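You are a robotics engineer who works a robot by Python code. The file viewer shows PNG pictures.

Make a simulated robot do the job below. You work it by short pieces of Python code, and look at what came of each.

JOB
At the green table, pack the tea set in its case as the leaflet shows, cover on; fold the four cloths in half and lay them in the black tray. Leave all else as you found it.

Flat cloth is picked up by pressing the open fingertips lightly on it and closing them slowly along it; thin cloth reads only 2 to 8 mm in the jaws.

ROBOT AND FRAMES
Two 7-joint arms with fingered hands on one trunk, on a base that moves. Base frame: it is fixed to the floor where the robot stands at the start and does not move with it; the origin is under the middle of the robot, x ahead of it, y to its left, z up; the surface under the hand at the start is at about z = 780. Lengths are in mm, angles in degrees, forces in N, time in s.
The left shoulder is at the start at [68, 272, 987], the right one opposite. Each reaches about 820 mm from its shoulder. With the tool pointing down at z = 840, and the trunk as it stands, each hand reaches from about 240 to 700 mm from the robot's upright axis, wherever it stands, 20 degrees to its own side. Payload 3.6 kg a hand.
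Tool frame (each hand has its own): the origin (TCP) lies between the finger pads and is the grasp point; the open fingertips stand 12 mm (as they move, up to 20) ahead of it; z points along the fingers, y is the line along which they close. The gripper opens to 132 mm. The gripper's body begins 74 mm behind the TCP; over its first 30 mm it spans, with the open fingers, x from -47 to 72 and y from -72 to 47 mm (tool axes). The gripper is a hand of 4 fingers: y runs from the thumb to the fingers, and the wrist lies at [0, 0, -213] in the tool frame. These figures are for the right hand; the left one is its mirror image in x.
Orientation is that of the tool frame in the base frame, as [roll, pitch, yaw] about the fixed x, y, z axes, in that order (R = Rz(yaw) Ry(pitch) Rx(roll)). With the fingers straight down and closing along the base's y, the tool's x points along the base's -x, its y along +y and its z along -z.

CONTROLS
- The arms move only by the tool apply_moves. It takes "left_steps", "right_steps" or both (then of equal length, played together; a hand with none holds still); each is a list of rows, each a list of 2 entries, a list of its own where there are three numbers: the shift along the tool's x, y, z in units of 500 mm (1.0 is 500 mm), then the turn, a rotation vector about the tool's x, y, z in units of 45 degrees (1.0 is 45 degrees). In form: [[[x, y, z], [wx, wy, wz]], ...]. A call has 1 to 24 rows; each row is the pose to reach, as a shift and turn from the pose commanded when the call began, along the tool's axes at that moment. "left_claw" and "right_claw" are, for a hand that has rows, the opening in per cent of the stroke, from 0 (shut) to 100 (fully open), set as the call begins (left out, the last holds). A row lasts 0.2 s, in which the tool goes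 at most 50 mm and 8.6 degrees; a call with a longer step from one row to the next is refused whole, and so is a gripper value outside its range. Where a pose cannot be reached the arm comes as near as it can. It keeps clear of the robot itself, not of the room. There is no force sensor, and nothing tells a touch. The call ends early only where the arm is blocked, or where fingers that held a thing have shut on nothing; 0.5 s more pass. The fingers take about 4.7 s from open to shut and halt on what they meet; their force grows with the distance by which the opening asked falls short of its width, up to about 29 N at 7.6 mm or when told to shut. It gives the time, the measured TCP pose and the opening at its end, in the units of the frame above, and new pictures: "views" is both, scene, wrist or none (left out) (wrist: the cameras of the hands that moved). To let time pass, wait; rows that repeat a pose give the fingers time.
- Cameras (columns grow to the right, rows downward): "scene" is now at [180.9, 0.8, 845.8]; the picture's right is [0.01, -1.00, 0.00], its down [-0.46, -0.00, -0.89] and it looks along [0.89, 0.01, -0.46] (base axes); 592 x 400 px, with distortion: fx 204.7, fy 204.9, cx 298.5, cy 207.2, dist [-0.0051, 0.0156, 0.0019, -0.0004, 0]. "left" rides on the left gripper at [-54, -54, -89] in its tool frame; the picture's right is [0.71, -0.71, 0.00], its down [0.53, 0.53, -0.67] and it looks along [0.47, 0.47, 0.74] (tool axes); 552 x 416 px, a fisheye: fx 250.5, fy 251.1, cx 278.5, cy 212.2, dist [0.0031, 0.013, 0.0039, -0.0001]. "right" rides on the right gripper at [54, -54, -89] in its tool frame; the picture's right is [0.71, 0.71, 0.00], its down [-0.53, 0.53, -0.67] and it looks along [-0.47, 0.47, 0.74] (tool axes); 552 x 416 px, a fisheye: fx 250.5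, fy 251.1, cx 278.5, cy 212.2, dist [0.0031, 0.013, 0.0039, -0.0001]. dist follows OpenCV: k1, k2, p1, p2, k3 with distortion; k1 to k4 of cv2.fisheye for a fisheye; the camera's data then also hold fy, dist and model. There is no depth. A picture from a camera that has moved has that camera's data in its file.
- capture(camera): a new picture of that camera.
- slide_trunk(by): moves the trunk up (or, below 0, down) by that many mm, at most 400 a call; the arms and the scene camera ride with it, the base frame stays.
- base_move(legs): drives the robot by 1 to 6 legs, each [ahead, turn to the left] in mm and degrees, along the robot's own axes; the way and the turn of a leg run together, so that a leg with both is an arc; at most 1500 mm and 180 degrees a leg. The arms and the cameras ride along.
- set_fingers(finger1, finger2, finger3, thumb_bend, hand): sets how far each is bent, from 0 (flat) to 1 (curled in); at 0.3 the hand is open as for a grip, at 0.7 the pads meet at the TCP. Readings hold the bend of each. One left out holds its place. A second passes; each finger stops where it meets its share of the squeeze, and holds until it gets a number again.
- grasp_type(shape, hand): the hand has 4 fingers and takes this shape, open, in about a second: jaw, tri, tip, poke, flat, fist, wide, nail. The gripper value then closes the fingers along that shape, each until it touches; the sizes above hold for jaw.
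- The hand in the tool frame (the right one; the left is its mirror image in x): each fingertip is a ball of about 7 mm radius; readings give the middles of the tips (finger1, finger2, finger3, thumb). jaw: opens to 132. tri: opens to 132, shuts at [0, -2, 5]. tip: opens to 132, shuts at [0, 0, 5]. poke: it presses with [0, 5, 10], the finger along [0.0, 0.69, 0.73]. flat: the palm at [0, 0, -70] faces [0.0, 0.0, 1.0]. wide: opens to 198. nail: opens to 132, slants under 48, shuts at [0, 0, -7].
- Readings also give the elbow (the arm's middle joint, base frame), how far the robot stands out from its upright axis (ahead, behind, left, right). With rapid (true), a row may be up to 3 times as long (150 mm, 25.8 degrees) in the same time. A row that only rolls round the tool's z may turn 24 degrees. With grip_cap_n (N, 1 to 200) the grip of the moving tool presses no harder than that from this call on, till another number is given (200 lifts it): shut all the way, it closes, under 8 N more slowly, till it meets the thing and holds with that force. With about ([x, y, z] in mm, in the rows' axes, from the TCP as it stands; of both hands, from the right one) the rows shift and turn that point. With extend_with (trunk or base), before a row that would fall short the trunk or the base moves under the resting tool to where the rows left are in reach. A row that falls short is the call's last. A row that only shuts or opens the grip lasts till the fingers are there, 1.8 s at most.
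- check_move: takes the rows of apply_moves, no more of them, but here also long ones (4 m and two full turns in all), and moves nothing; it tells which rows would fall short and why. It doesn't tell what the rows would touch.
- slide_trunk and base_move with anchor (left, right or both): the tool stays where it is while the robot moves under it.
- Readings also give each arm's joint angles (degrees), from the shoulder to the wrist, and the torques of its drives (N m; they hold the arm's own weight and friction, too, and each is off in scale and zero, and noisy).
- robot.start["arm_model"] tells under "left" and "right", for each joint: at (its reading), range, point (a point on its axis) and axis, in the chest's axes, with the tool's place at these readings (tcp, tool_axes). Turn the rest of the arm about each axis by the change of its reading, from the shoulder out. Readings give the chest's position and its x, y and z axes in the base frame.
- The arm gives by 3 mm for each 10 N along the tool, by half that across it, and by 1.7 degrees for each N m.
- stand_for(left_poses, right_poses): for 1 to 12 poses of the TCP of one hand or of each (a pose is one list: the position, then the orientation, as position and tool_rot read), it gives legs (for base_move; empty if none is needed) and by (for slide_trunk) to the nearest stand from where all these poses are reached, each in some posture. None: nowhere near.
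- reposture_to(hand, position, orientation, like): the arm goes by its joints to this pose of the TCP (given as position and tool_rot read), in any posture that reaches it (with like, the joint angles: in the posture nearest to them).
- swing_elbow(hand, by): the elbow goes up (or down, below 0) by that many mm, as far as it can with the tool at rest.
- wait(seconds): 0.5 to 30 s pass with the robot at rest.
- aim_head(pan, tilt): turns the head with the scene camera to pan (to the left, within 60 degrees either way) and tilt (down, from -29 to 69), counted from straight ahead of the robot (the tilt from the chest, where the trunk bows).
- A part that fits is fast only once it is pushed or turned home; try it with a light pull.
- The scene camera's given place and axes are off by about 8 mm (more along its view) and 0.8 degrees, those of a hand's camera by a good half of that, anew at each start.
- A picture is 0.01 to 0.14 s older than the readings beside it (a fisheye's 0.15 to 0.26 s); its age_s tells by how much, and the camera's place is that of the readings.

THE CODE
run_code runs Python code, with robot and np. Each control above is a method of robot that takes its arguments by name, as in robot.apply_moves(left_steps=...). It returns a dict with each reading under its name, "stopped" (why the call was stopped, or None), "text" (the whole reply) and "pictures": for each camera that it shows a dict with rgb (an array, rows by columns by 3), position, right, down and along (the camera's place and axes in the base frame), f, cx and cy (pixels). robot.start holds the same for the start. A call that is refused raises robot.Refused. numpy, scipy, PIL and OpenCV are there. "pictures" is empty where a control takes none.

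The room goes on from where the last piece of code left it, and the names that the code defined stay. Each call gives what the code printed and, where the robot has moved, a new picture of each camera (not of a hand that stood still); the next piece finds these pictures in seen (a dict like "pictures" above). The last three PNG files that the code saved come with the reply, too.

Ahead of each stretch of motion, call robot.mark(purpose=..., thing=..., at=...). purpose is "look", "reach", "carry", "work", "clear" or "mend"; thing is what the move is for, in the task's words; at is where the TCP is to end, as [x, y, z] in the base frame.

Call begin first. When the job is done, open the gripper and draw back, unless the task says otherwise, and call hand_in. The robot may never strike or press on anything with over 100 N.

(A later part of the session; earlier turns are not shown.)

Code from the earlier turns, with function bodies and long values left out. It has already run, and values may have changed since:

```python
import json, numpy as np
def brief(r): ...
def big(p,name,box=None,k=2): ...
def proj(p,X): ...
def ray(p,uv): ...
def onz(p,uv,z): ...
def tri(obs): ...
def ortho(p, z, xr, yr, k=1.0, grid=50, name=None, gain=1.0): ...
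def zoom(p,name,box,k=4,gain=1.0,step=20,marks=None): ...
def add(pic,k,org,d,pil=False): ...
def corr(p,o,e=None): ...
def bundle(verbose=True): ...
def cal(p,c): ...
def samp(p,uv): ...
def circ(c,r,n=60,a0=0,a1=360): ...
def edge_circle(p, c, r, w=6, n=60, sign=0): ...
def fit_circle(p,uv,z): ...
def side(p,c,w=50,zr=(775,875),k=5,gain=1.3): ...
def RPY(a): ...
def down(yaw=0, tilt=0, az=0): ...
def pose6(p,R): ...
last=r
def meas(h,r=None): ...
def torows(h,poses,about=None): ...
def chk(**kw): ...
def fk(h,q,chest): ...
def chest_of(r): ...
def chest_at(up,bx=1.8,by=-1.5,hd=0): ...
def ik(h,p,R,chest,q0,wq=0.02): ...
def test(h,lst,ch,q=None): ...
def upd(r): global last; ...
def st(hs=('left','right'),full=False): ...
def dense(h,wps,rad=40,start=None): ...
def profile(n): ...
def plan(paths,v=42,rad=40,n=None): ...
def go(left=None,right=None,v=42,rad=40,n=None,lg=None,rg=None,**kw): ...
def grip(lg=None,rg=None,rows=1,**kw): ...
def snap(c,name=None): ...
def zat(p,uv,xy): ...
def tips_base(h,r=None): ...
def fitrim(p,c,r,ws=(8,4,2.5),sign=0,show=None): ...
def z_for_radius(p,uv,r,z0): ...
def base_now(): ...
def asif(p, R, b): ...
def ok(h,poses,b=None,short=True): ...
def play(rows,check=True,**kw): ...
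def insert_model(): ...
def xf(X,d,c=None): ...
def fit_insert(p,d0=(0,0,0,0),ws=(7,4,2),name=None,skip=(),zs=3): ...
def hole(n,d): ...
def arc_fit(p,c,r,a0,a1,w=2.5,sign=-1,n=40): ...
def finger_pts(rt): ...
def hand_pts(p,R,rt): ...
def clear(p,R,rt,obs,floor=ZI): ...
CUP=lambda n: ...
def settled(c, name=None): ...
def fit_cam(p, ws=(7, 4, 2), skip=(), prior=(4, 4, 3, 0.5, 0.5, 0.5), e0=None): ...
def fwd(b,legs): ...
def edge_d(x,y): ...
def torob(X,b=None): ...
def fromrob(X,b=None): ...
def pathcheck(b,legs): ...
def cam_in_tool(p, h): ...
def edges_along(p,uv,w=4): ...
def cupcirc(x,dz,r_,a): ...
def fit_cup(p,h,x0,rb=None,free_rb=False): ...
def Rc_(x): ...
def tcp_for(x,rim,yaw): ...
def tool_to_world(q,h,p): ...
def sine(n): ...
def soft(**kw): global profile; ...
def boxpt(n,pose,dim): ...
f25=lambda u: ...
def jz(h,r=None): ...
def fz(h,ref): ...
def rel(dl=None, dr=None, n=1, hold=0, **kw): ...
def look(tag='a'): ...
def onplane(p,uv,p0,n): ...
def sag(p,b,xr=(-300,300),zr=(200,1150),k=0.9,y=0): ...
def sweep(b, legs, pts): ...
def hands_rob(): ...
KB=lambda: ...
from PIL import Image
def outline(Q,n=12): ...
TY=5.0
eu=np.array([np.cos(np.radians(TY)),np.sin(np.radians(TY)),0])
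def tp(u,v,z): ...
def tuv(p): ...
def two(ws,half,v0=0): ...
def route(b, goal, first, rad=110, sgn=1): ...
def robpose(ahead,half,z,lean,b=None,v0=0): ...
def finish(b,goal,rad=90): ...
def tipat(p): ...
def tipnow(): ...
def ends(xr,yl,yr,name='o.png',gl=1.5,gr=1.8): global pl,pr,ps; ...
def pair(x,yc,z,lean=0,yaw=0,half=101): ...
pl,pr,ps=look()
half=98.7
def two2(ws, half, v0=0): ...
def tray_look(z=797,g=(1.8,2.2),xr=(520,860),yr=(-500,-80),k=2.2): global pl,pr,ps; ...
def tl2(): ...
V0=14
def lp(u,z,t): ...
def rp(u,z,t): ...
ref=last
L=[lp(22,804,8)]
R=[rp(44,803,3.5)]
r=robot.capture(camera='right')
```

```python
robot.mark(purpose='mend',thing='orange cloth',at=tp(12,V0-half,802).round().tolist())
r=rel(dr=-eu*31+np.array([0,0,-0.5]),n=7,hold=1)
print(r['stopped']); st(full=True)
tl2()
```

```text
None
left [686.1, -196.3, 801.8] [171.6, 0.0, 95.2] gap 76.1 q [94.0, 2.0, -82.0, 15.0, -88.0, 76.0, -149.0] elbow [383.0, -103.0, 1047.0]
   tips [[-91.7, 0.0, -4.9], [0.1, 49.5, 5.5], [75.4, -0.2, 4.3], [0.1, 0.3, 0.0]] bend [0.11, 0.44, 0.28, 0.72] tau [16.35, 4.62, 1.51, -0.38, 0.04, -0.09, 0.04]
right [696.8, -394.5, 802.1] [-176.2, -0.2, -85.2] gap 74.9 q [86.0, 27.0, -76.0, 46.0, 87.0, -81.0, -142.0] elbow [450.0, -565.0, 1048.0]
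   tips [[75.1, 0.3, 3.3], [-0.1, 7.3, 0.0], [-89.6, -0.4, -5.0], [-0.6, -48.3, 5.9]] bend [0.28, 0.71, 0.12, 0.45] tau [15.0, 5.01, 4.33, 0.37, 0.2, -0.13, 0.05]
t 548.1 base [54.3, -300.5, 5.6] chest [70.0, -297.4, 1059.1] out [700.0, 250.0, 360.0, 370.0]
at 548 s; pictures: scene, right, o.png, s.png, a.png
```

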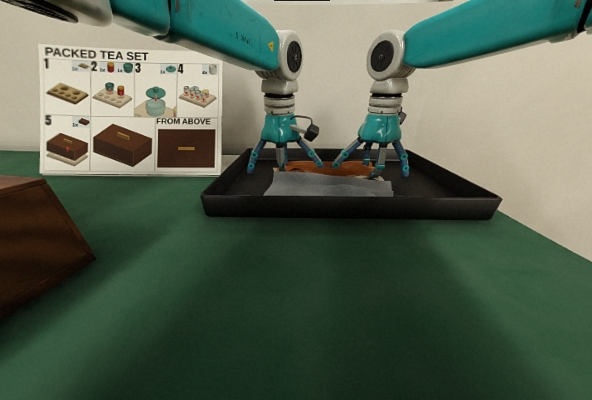

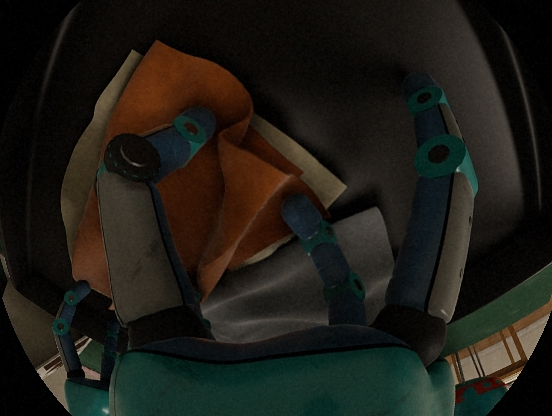

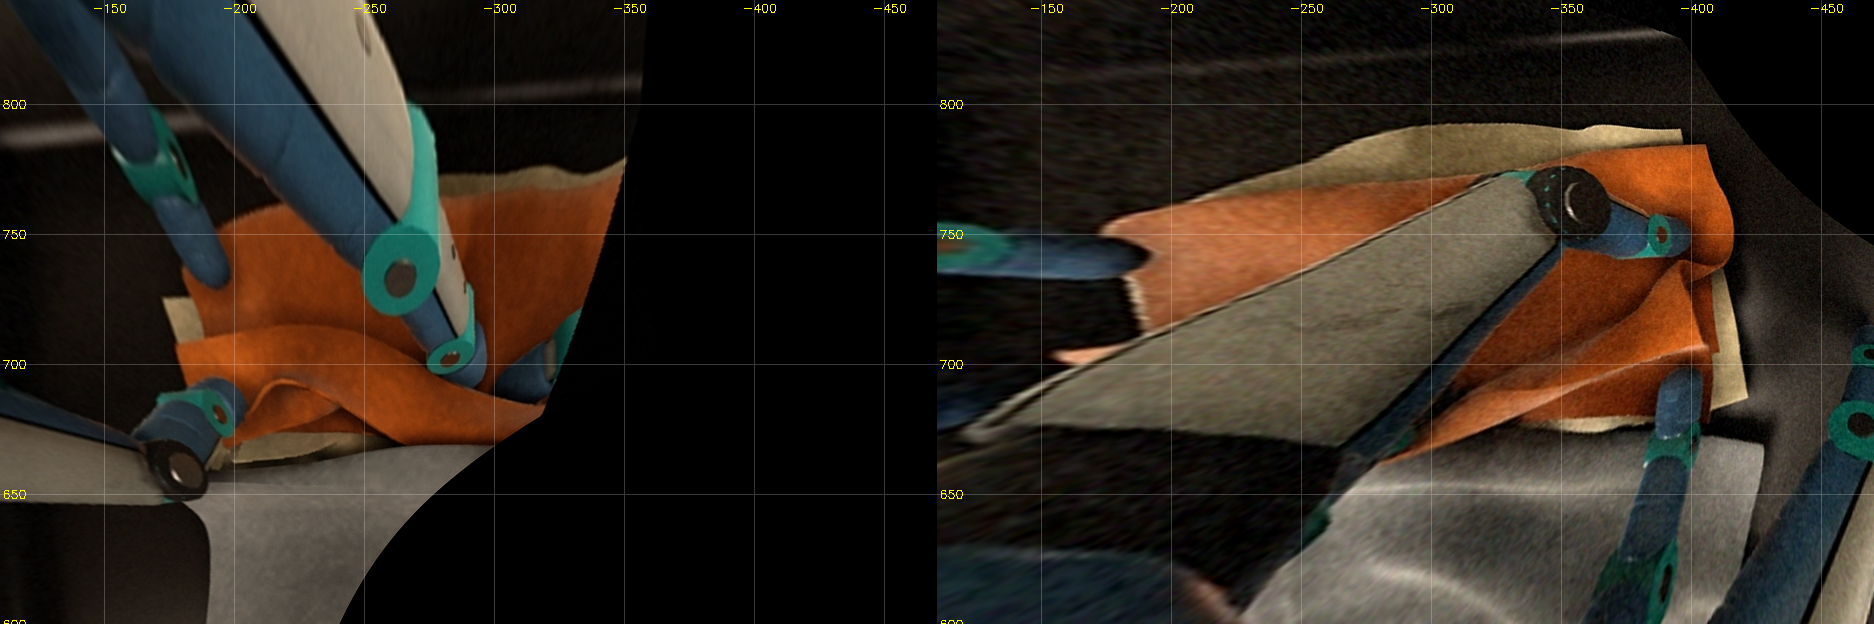

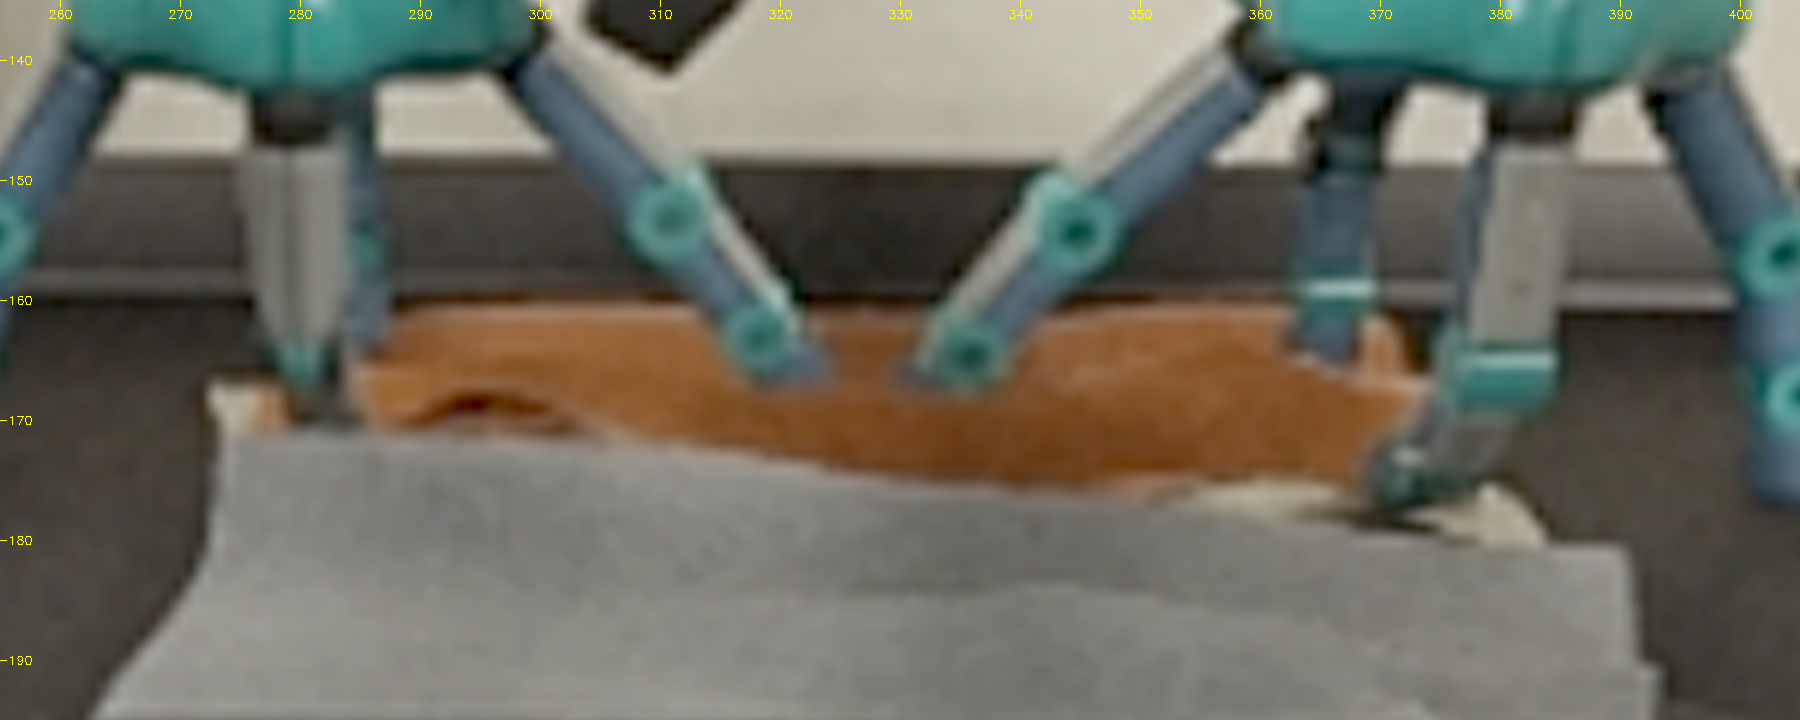

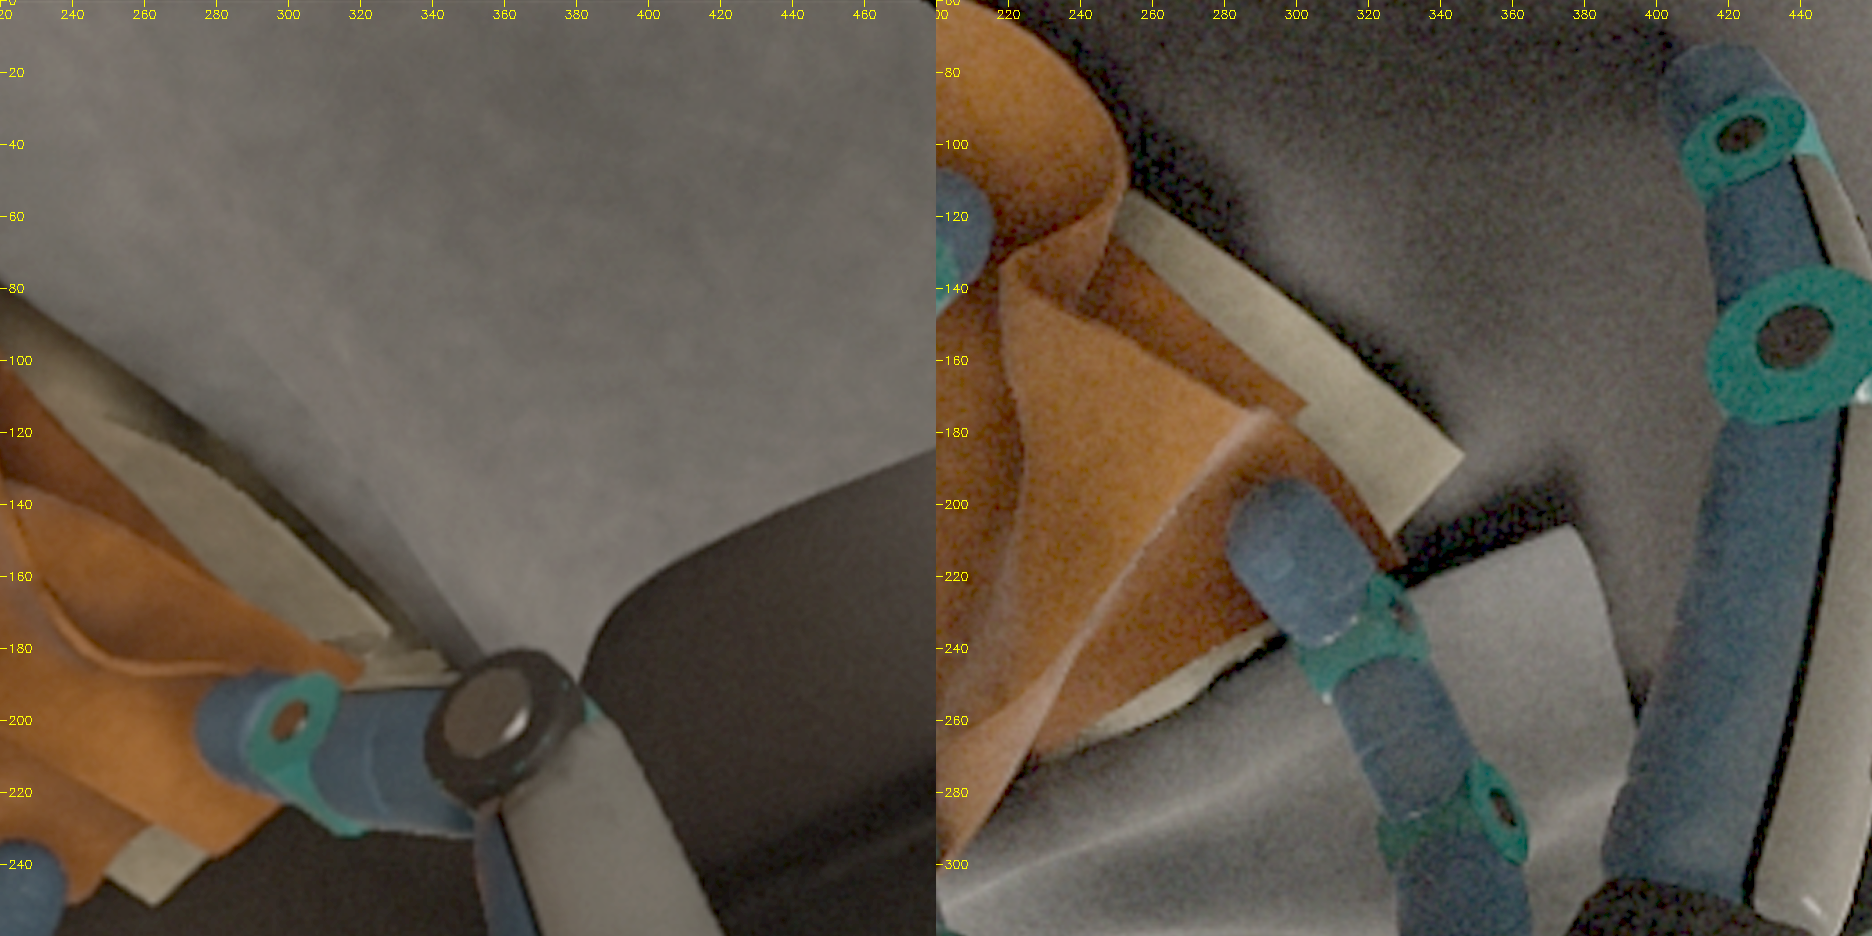

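```python
L=[lp(20,830,9),lp(22,872,12)]; R=[rp(16,830,4),rp(22,872,6)]
print(ok('left',L),ok('right',R))
robot.mark(purpose='clear',thing='orange cloth',at=tp(22,V0,872).round().tolist())
r=soft(left=L,right=R,v=14,rad=12,hold=3)
print(r['stopped']); st(full=True)
tray_look(z=800,xr=(600,840),yr=(-470,-110),k=2.6)
zoom(ps,'s.png',(255,135,405,195),12,1.6,step=10)
Image.fromarray(np.hstack([zoom(pl,None,(100,0,400,280),3.2,1.9),zoom(pr,None,(80,20,380,300),3.2,2.2)])).save('a.png')
```

```text
every row is in reach every row is in reach
None
left [687.4, -196.0, 871.4] [168.5, -0.1, 94.7] gap 76.1 q [99.0, 13.0, -81.0, 35.0, -89.0, 79.0, -138.0] elbow [394.0, -55.0, 1091.0]
   tips [[-91.7, 0.0, -4.9], [-0.3, 52.3, 5.9], [75.4, -0.2, 4.3], [0.6, -1.0, 1.0]] bend [0.12, 0.42, 0.28, 0.71] tau [17.15, 4.51, 3.28, -0.75, -0.04, -0.11, 0.03]
right [705.8, -393.8, 870.6] [-174.5, 0.3, -84.6] gap 74.6 q [92.0, 29.0, -73.0, 48.0, 88.0, -86.0, -143.0] elbow [451.0, -569.0, 1083.0]
   tips [[75.1, 0.3, 3.3], [-0.1, 7.3, 0.0], [-89.6, -0.4, -5.0], [0.2, -48.3, 6.6]] bend [0.28, 0.71, 0.12, 0.45] tau [17.03, 5.39, 4.89, 0.25, 0.03, 0.0, 0.09]
t 550.5 base [54.3, -300.5, 5.6] chest [70.2, -297.5, 1059.7] out [710.0, 250.0, 350.0, 380.0]
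at 551 s; pictures: scene, right, left, o.png, s.png, a.png
```

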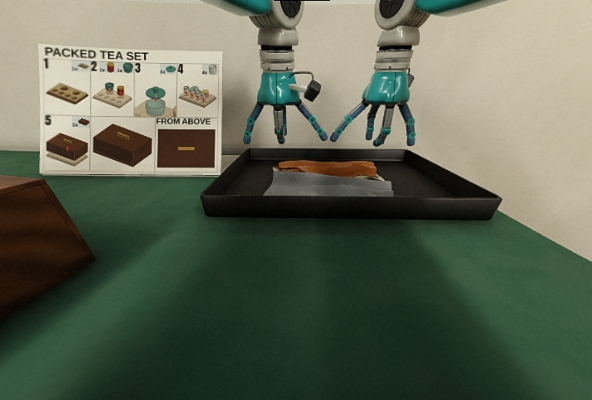

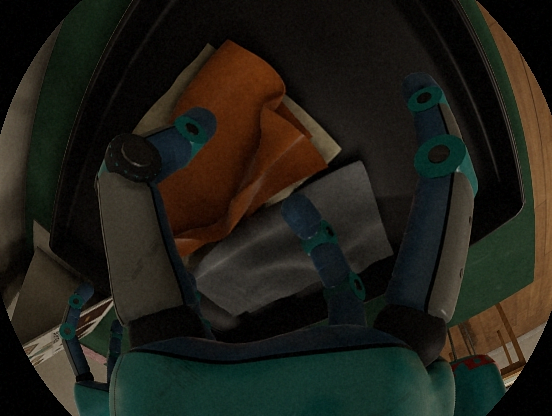

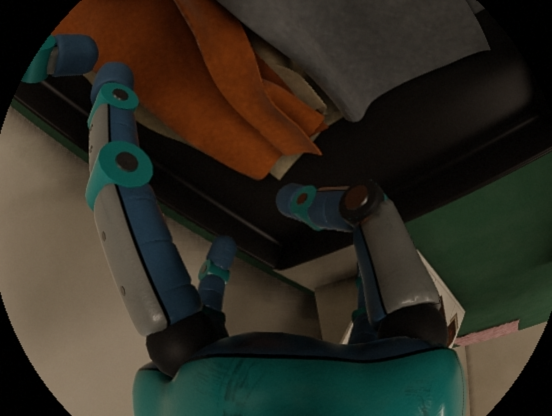

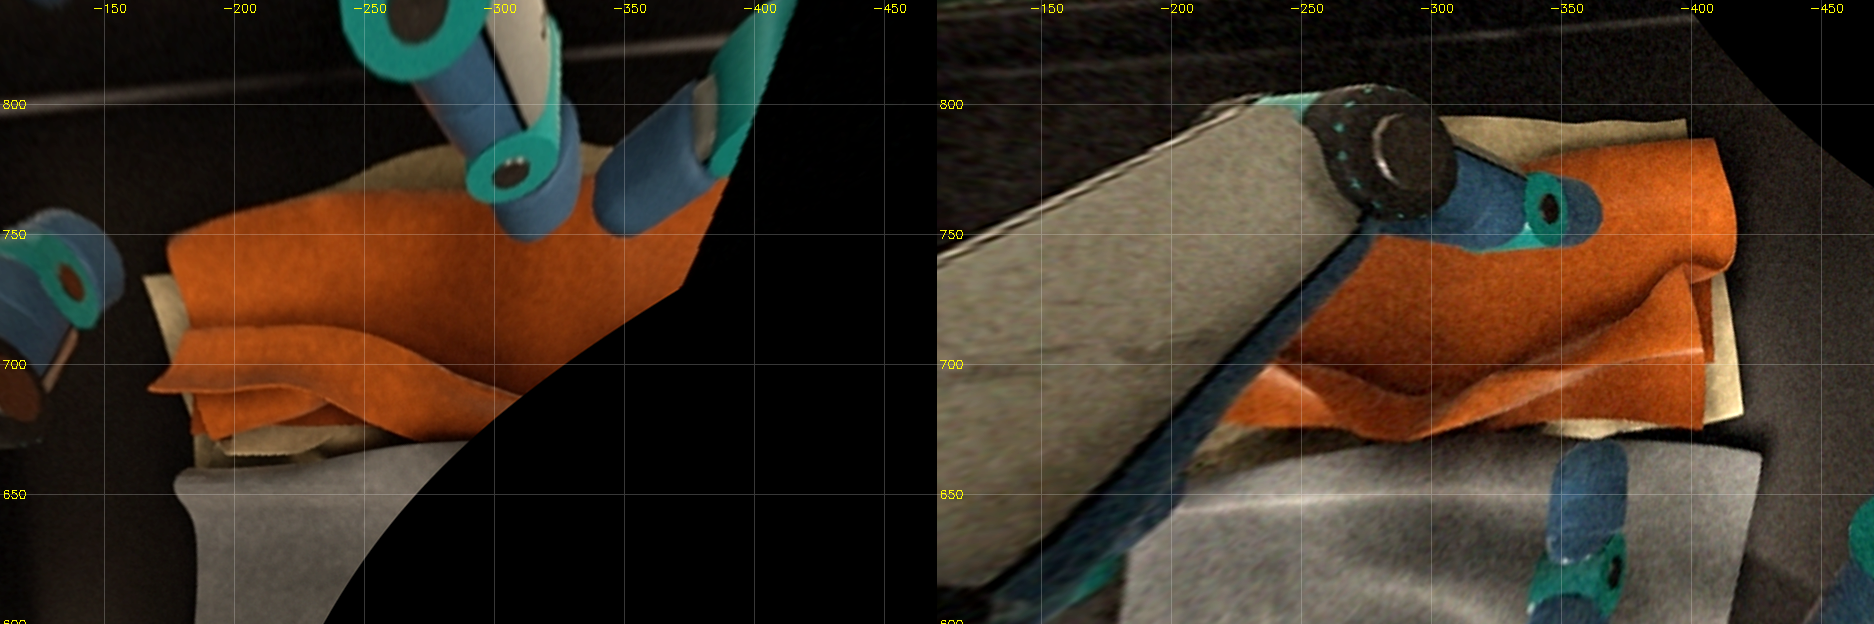

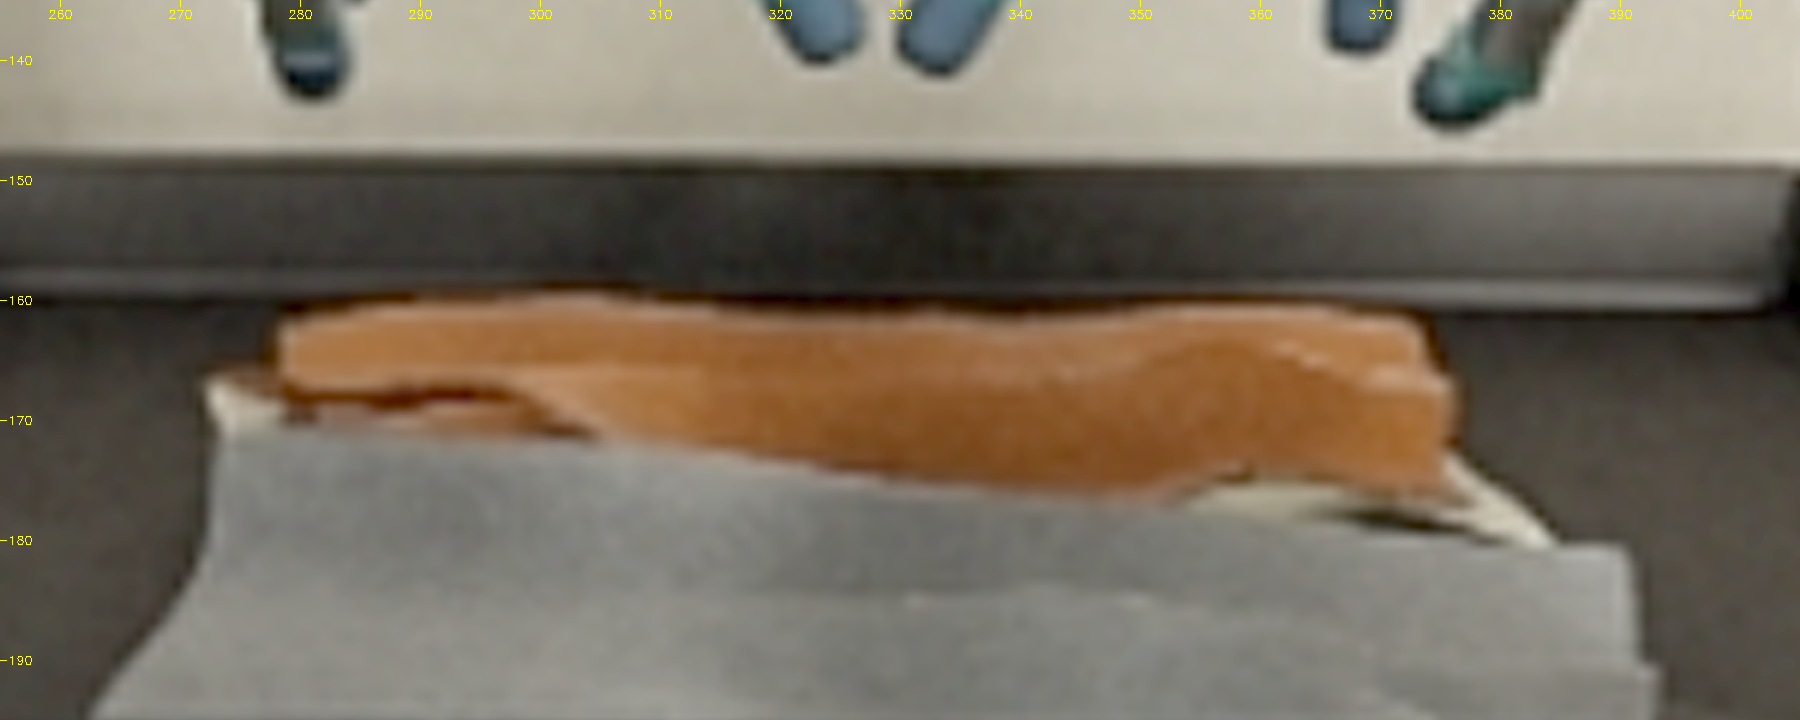

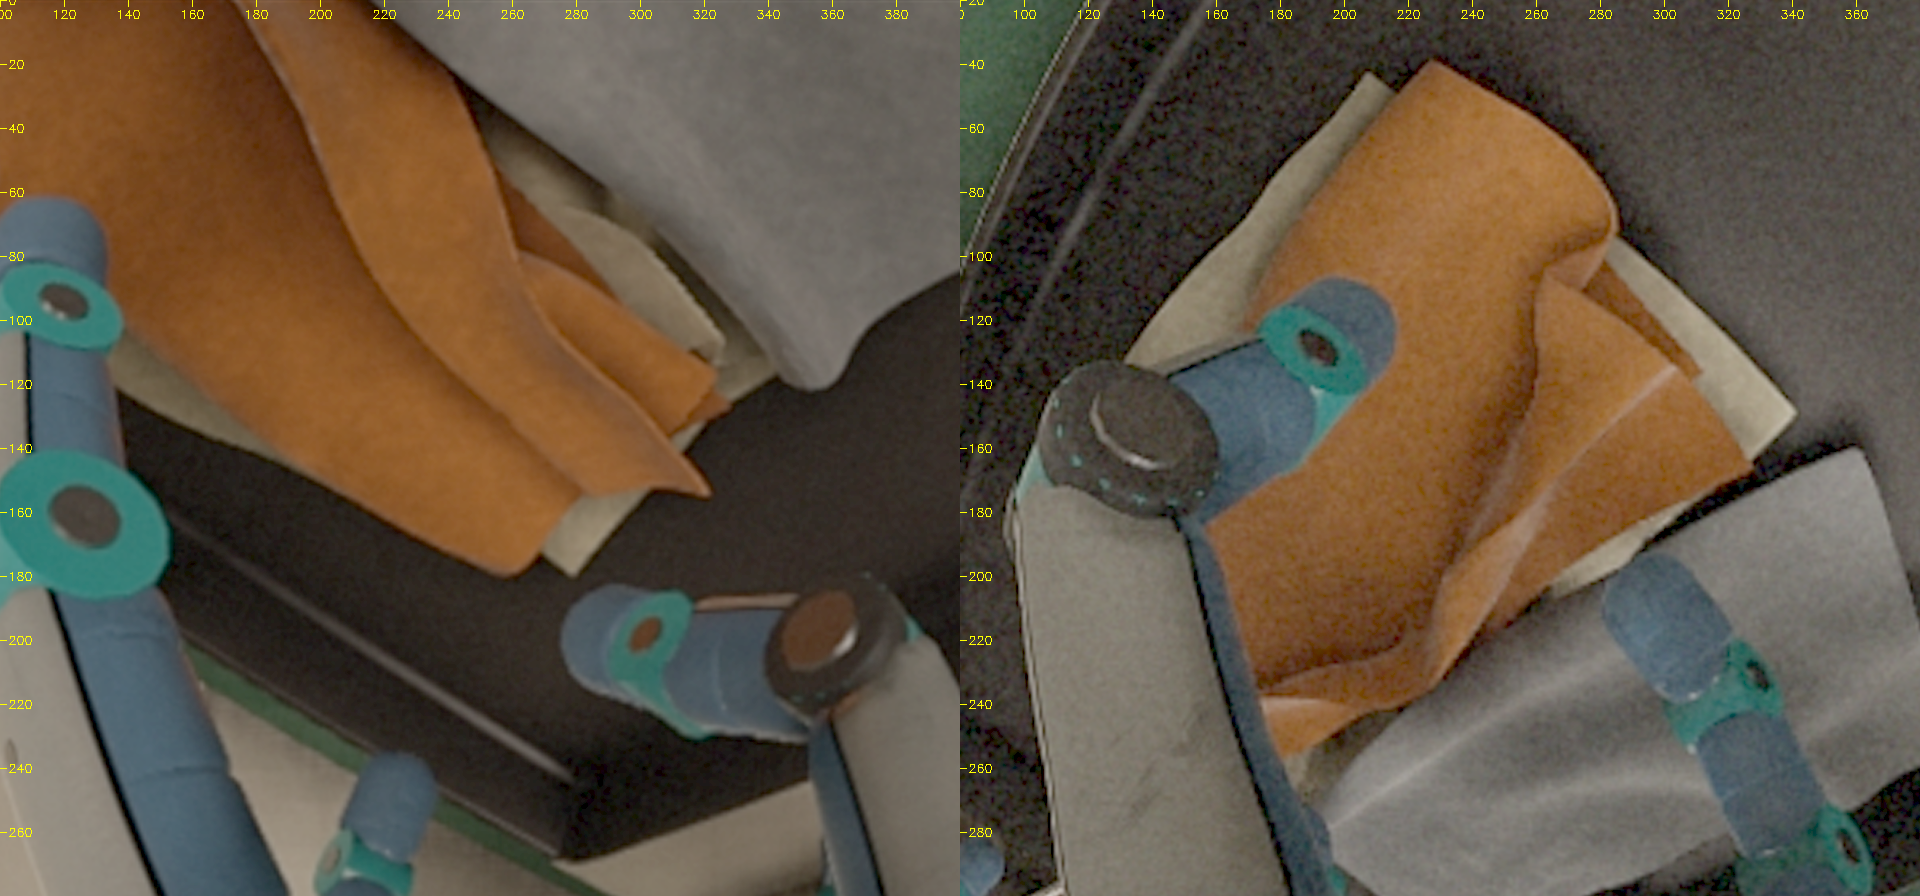

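```python
def sz(uv,x): return np.round(onplane(ps,np.array(uv,float),[x,0,0],np.array([1.,0,0])),0).tolist()
print('left lip',sz((282,167),688),sz((295,166.5),688),'left top',sz((303,166),705),'loop',sz((283,161),735),sz((303,159.5),745))
print('right ridge',sz((358,163.5),712),sz((370,167),706),sz((375,166.5),704),'TR',sz((376,177),678),'loop',sz((362,161),760))
print('grey fold',sz((276,171),655),sz((330,175.5),665),sz((388,180.5),663))
print('tip L',[np.round(onz(pl,np.array([321.5,155]),z)).tolist() for z in (800,805,810,815)])
print('stem L far lip',[np.round(onz(pl,np.array([262.,132]),z)).tolist() for z in (800,805,810)])
print('near lip',[np.round(onz(pl,np.array([290.,121]),z)).tolist() for z in (800,805,810)])
print('ridge R end',[np.round(onz(pr,np.array([304.,135]),z)).tolist() for z in (800,805,810,815)])
print('ridge R mid',[np.round(onz(pr,np.array([278.,160]),z)).tolist() for z in (800,805,810,815)])
print('TR',[np.round(onz(pr,np.array([327.5,168]),z)).tolist() for z in (795,800)])
```

```text
left lip [688.0, -193.0, 809.0] [688.0, -224.0, 811.0] left top [705.0, -241.0, 808.0] loop [735.0, -187.0, 809.0] [745.0, -237.0, 812.0]
right ridge [712.0, -369.0, 817.0] [706.0, -396.0, 811.0] [704.0, -406.0, 813.0] TR [678.0, -406.0, 797.0] loop [760.0, -387.0, 809.0]
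grey fold [655.0, -186.0, 810.0] [665.0, -304.0, 801.0] [663.0, -428.0, 796.0]
tip L [[691.0, -166.0, 800.0], [688.0, -169.0, 805.0], [686.0, -172.0, 810.0], [684.0, -175.0, 815.0]]
stem L far lip [[713.0, -207.0, 800.0], [710.0, -208.0, 805.0], [707.0, -210.0, 810.0]]
near lip [[691.0, -202.0, 800.0], [689.0, -204.0, 805.0], [687.0, -205.0, 810.0]]
ridge R end [[705.0, -405.0, 800.0], [706.0, -406.0, 805.0], [708.0, -407.0, 810.0], [709.0, -408.0, 815.0]]
ridge R mid [[701.0, -378.0, 800.0], [702.0, -380.0, 805.0], [704.0, -382.0, 810.0], [706.0, -384.0, 815.0]]
TR [[671.0, -402.0, 795.0], [674.0, -403.0, 800.0]]
at 551 s; pictures: none, as the robot has not moved
```

```python
RLp=down(7-90,12,TY); RRp=down(15+90,1,TY)
L=[(np.array([698.5,-205,826.]),RLp)]; R=[(np.array([705,-383,826.]),RRp)]
print(ok('left',L+[(np.array([698.5,-205,806.]),RLp)]),ok('right',R))
robot.mark(purpose='mend',thing='orange cloth',at=[702,-294,810])
r=soft(left=L,right=R,v=10,rad=12,hold=3,lg=32,rg=31,grip_cap_n=30)
print(r['stopped'],r['left_shape'],r['right_shape']); st(full=True)
tl2()
```

```text
every row is in reach every row is in reach
None tip tip
left [699.0, -205.9, 826.2] [167.7, 0.3, 97.2] gap 31.0 q [96.0, 1.0, -82.0, 15.0, -89.0, 74.0, -145.0] elbow [382.0, -110.0, 1058.0]
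   tips [[-93.3, -0.4, -8.2], [0.3, 21.8, 4.4], [96.8, 0.0, -10.6], [-0.2, -22.8, 4.6]] bend [0.07, 0.61, 0.05, 0.61] tau [17.36, 5.3, 1.65, -0.44, -0.05, -0.08, 0.09]
right [705.0, -383.0, 826.1] [-178.8, -0.4, -75.2] gap 30.9 q [90.0, 20.0, -73.0, 32.0, 88.0, -86.0, -160.0] elbow [447.0, -524.0, 1058.0]
   tips [[96.3, -0.4, -9.6], [0.2, 22.5, 5.0], [-96.4, 0.0, -8.3], [-0.3, -21.9, 4.7]] bend [0.05, 0.61, 0.05, 0.61] tau [16.7, 5.74, 3.74, 0.4, 0.04, 0.06, 0.07]
t 553.0 base [54.3, -300.5, 5.6] chest [70.2, -297.5, 1059.7] out [720.0, 250.0, 360.0, 350.0]
at 553 s; pictures: scene, right, left, o.png, s.png, a.png
```

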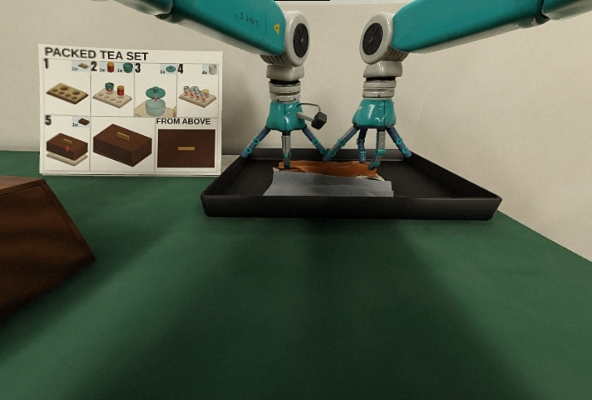

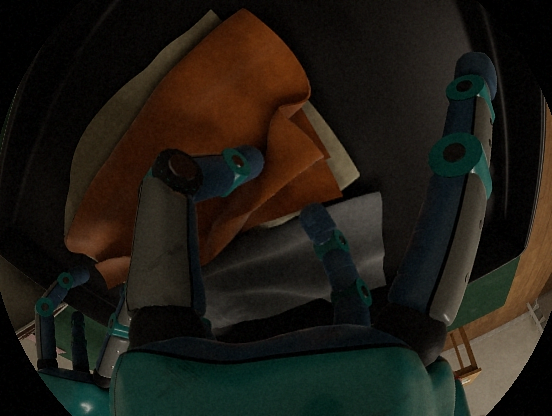

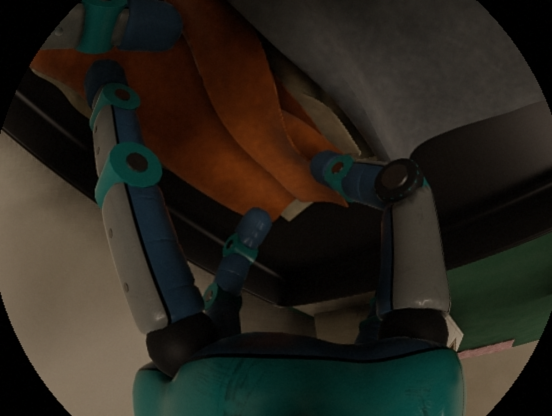

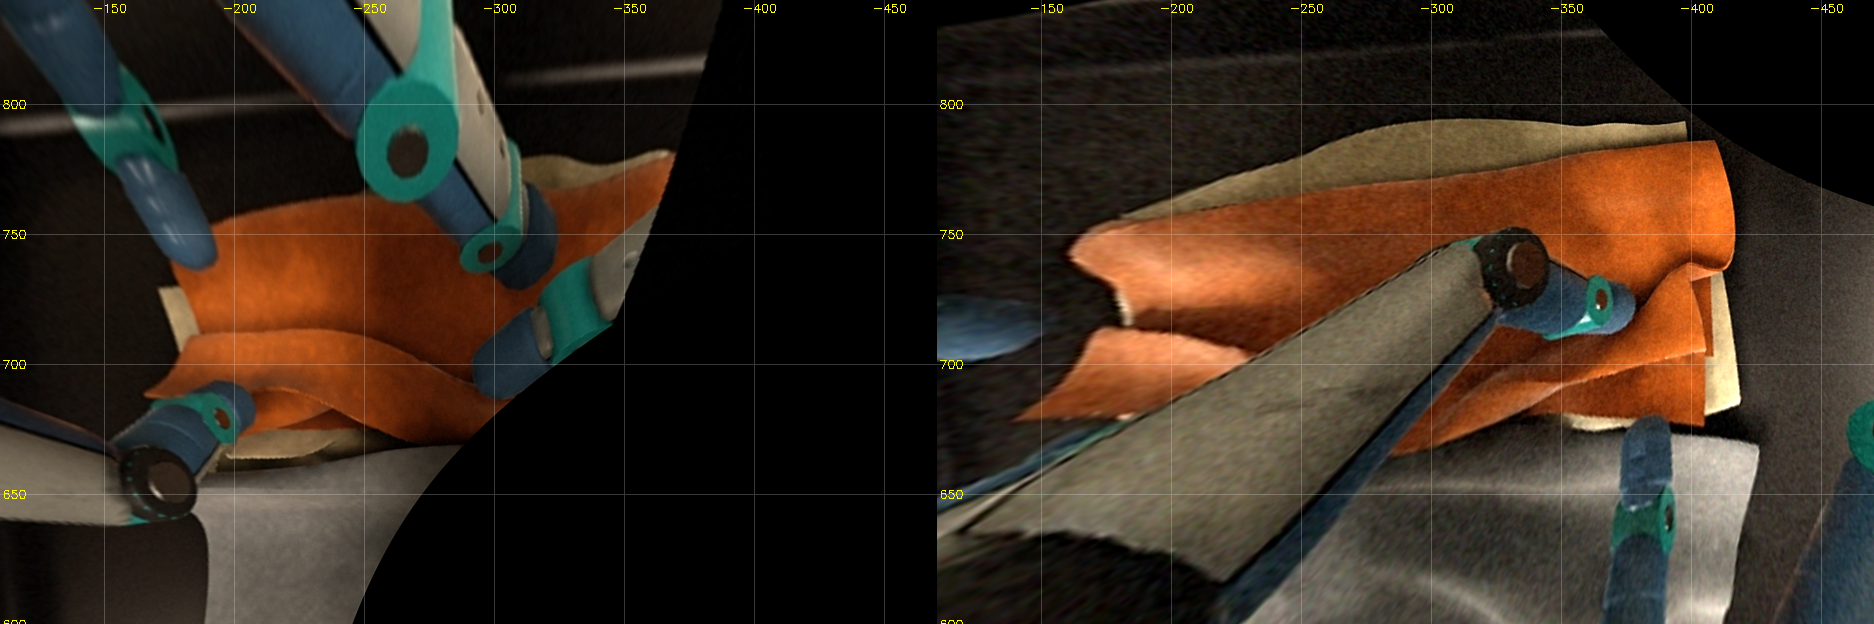

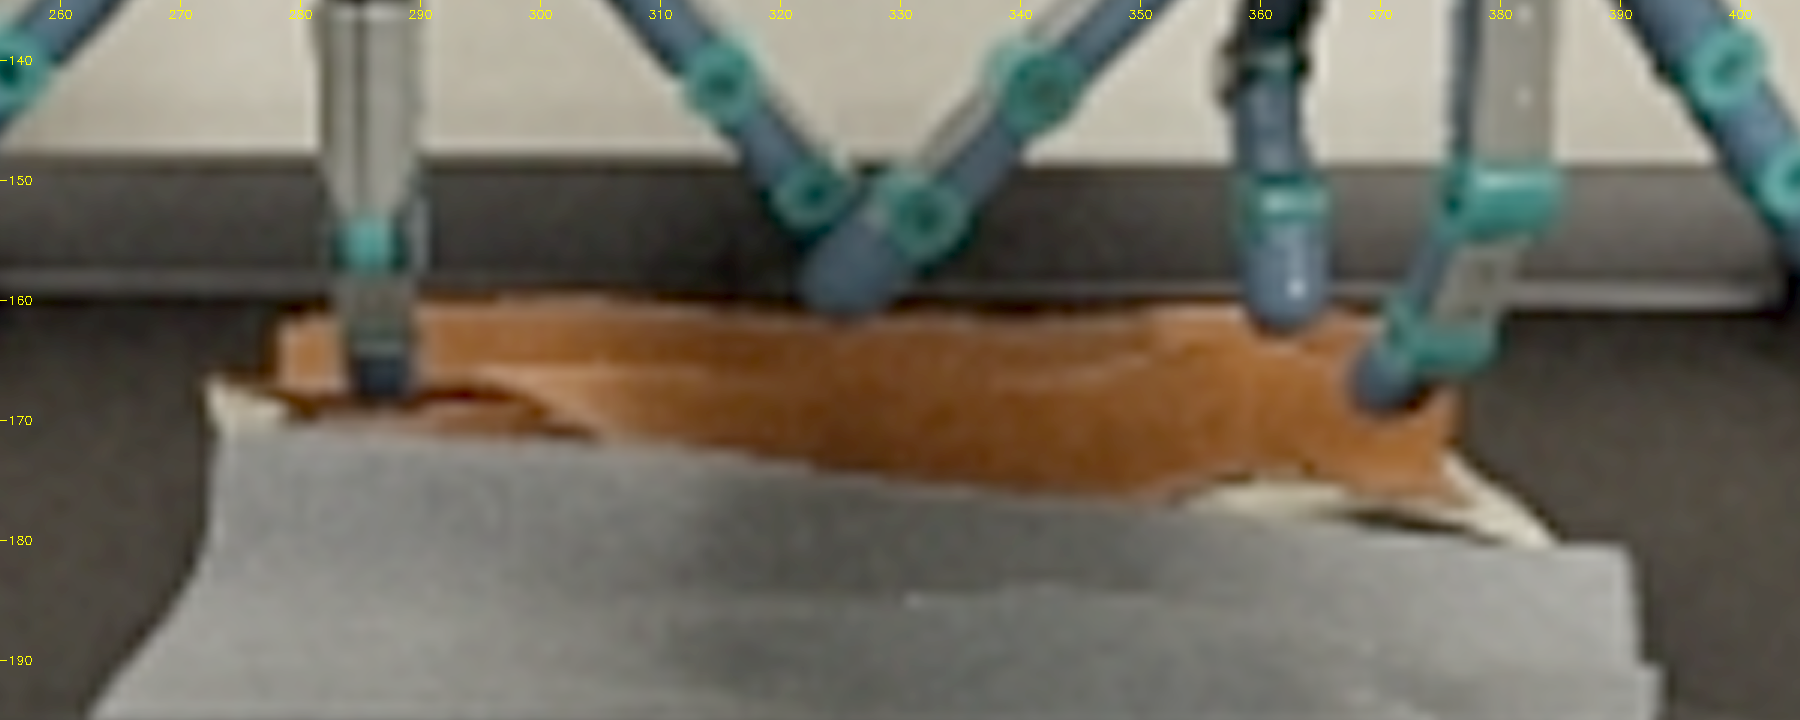

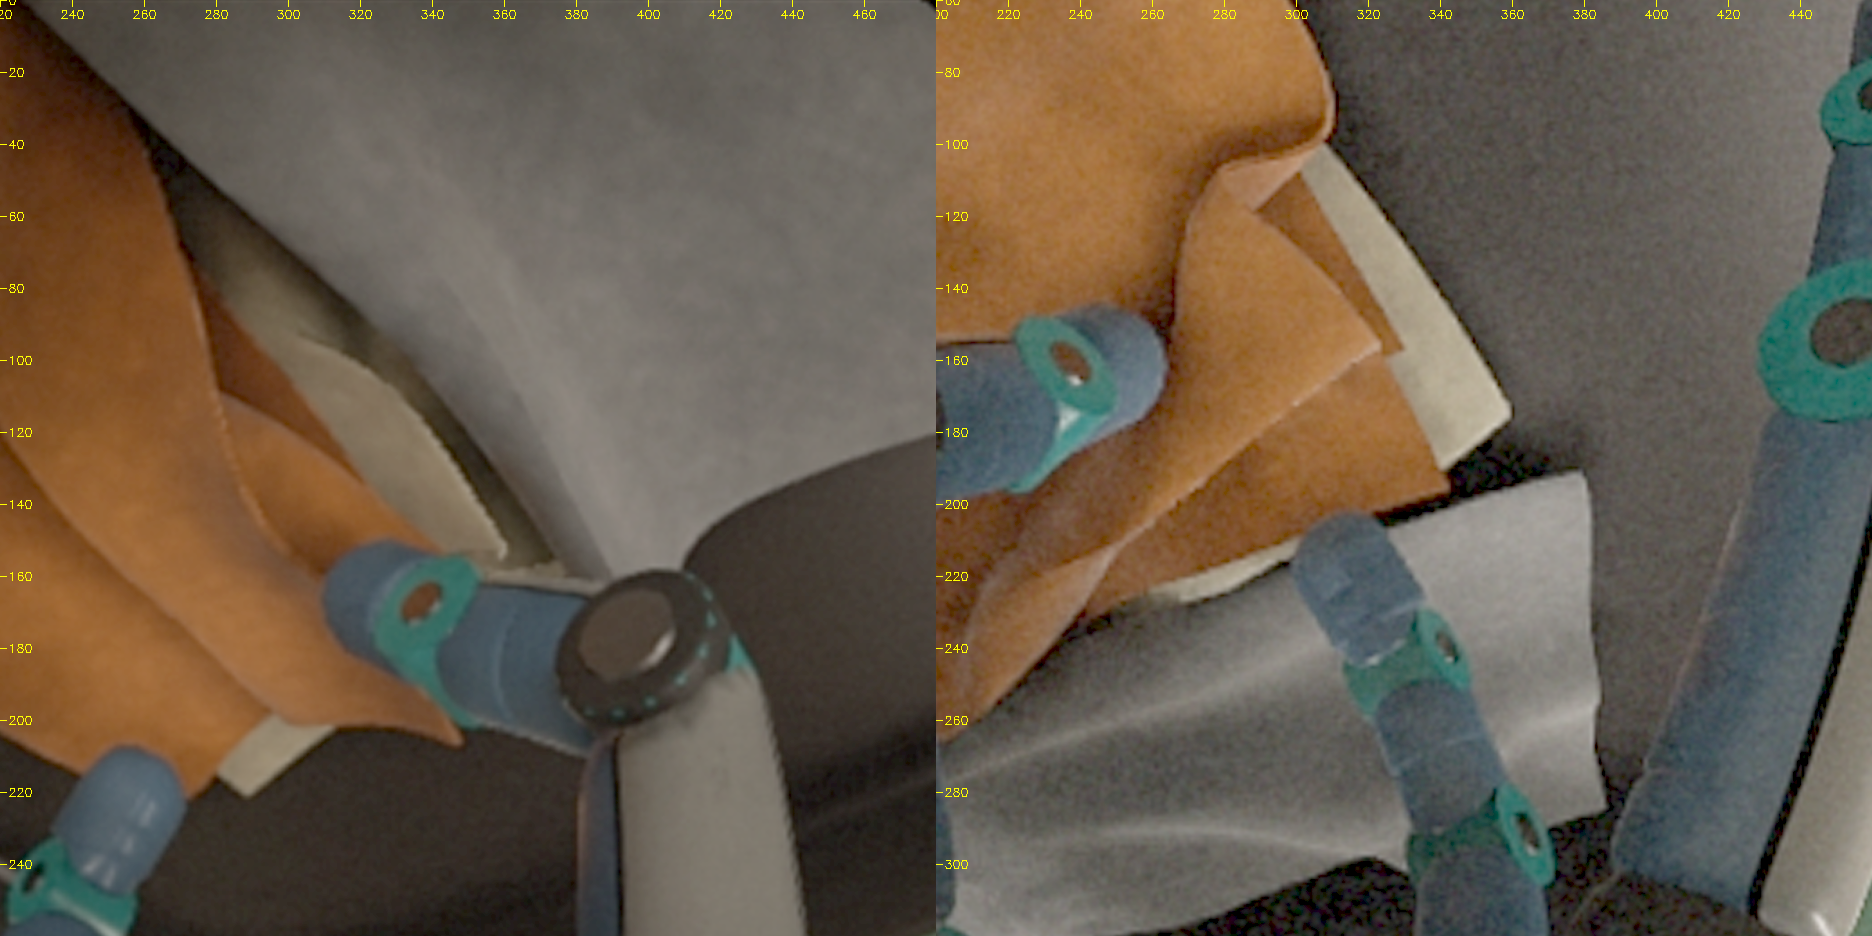

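```python
L=[(np.array([700.5,-205,812.]),down(7-90,13,TY))]; R=[(np.array([705,-383,809.5]),RRp)]
r=soft(left=L,right=R,v=6,rad=5,hold=1)
print(last['left_position'],last['right_position'])
r=rel(dl=[0,0,-3.5],dr=[0,0,-1],n=6,hold=5,left_claw=0,right_claw=0,grip_cap_n=7)
print(r['stopped']); st(full=True)
tl2()
```

```text
[700.0, -204.7, 812.3] [704.7, -383.5, 809.4]
None
left [699.8, -204.9, 809.3] [167.1, 0.9, 97.2] gap 0.0 q [94.0, 1.0, -81.0, 15.0, -91.0, 72.0, -145.0] elbow [382.0, -107.0, 1049.0]
   tips [[-81.3, 0.5, 1.8], [0.6, 6.2, 10.0], [76.7, 0.1, 4.0], [0.3, -0.6, 6.0]] bend [0.19, 0.67, 0.27, 0.7] tau [16.46, 4.1, 1.81, -0.1, 0.13, 0.03, 0.05]
right [704.8, -383.1, 810.2] [-178.8, -0.4, -75.2] gap 0.0 q [88.0, 19.0, -74.0, 31.0, 87.0, -84.0, -160.0] elbow [446.0, -521.0, 1050.0]
   tips [[79.0, 0.4, 2.2], [1.2, 6.7, 10.3], [-74.1, -0.2, 3.6], [0.2, -5.0, 8.4]] bend [0.25, 0.65, 0.28, 0.7] tau [14.77, 4.7, 3.16, 0.14, 0.05, 0.01, 0.06]
t 558.3 base [54.3, -300.5, 5.6] chest [69.8, -297.4, 1060.2] out [720.0, 250.0, 360.0, 350.0]
at 558 s; pictures: scene, right, left, o.png, s.png, a.png
```

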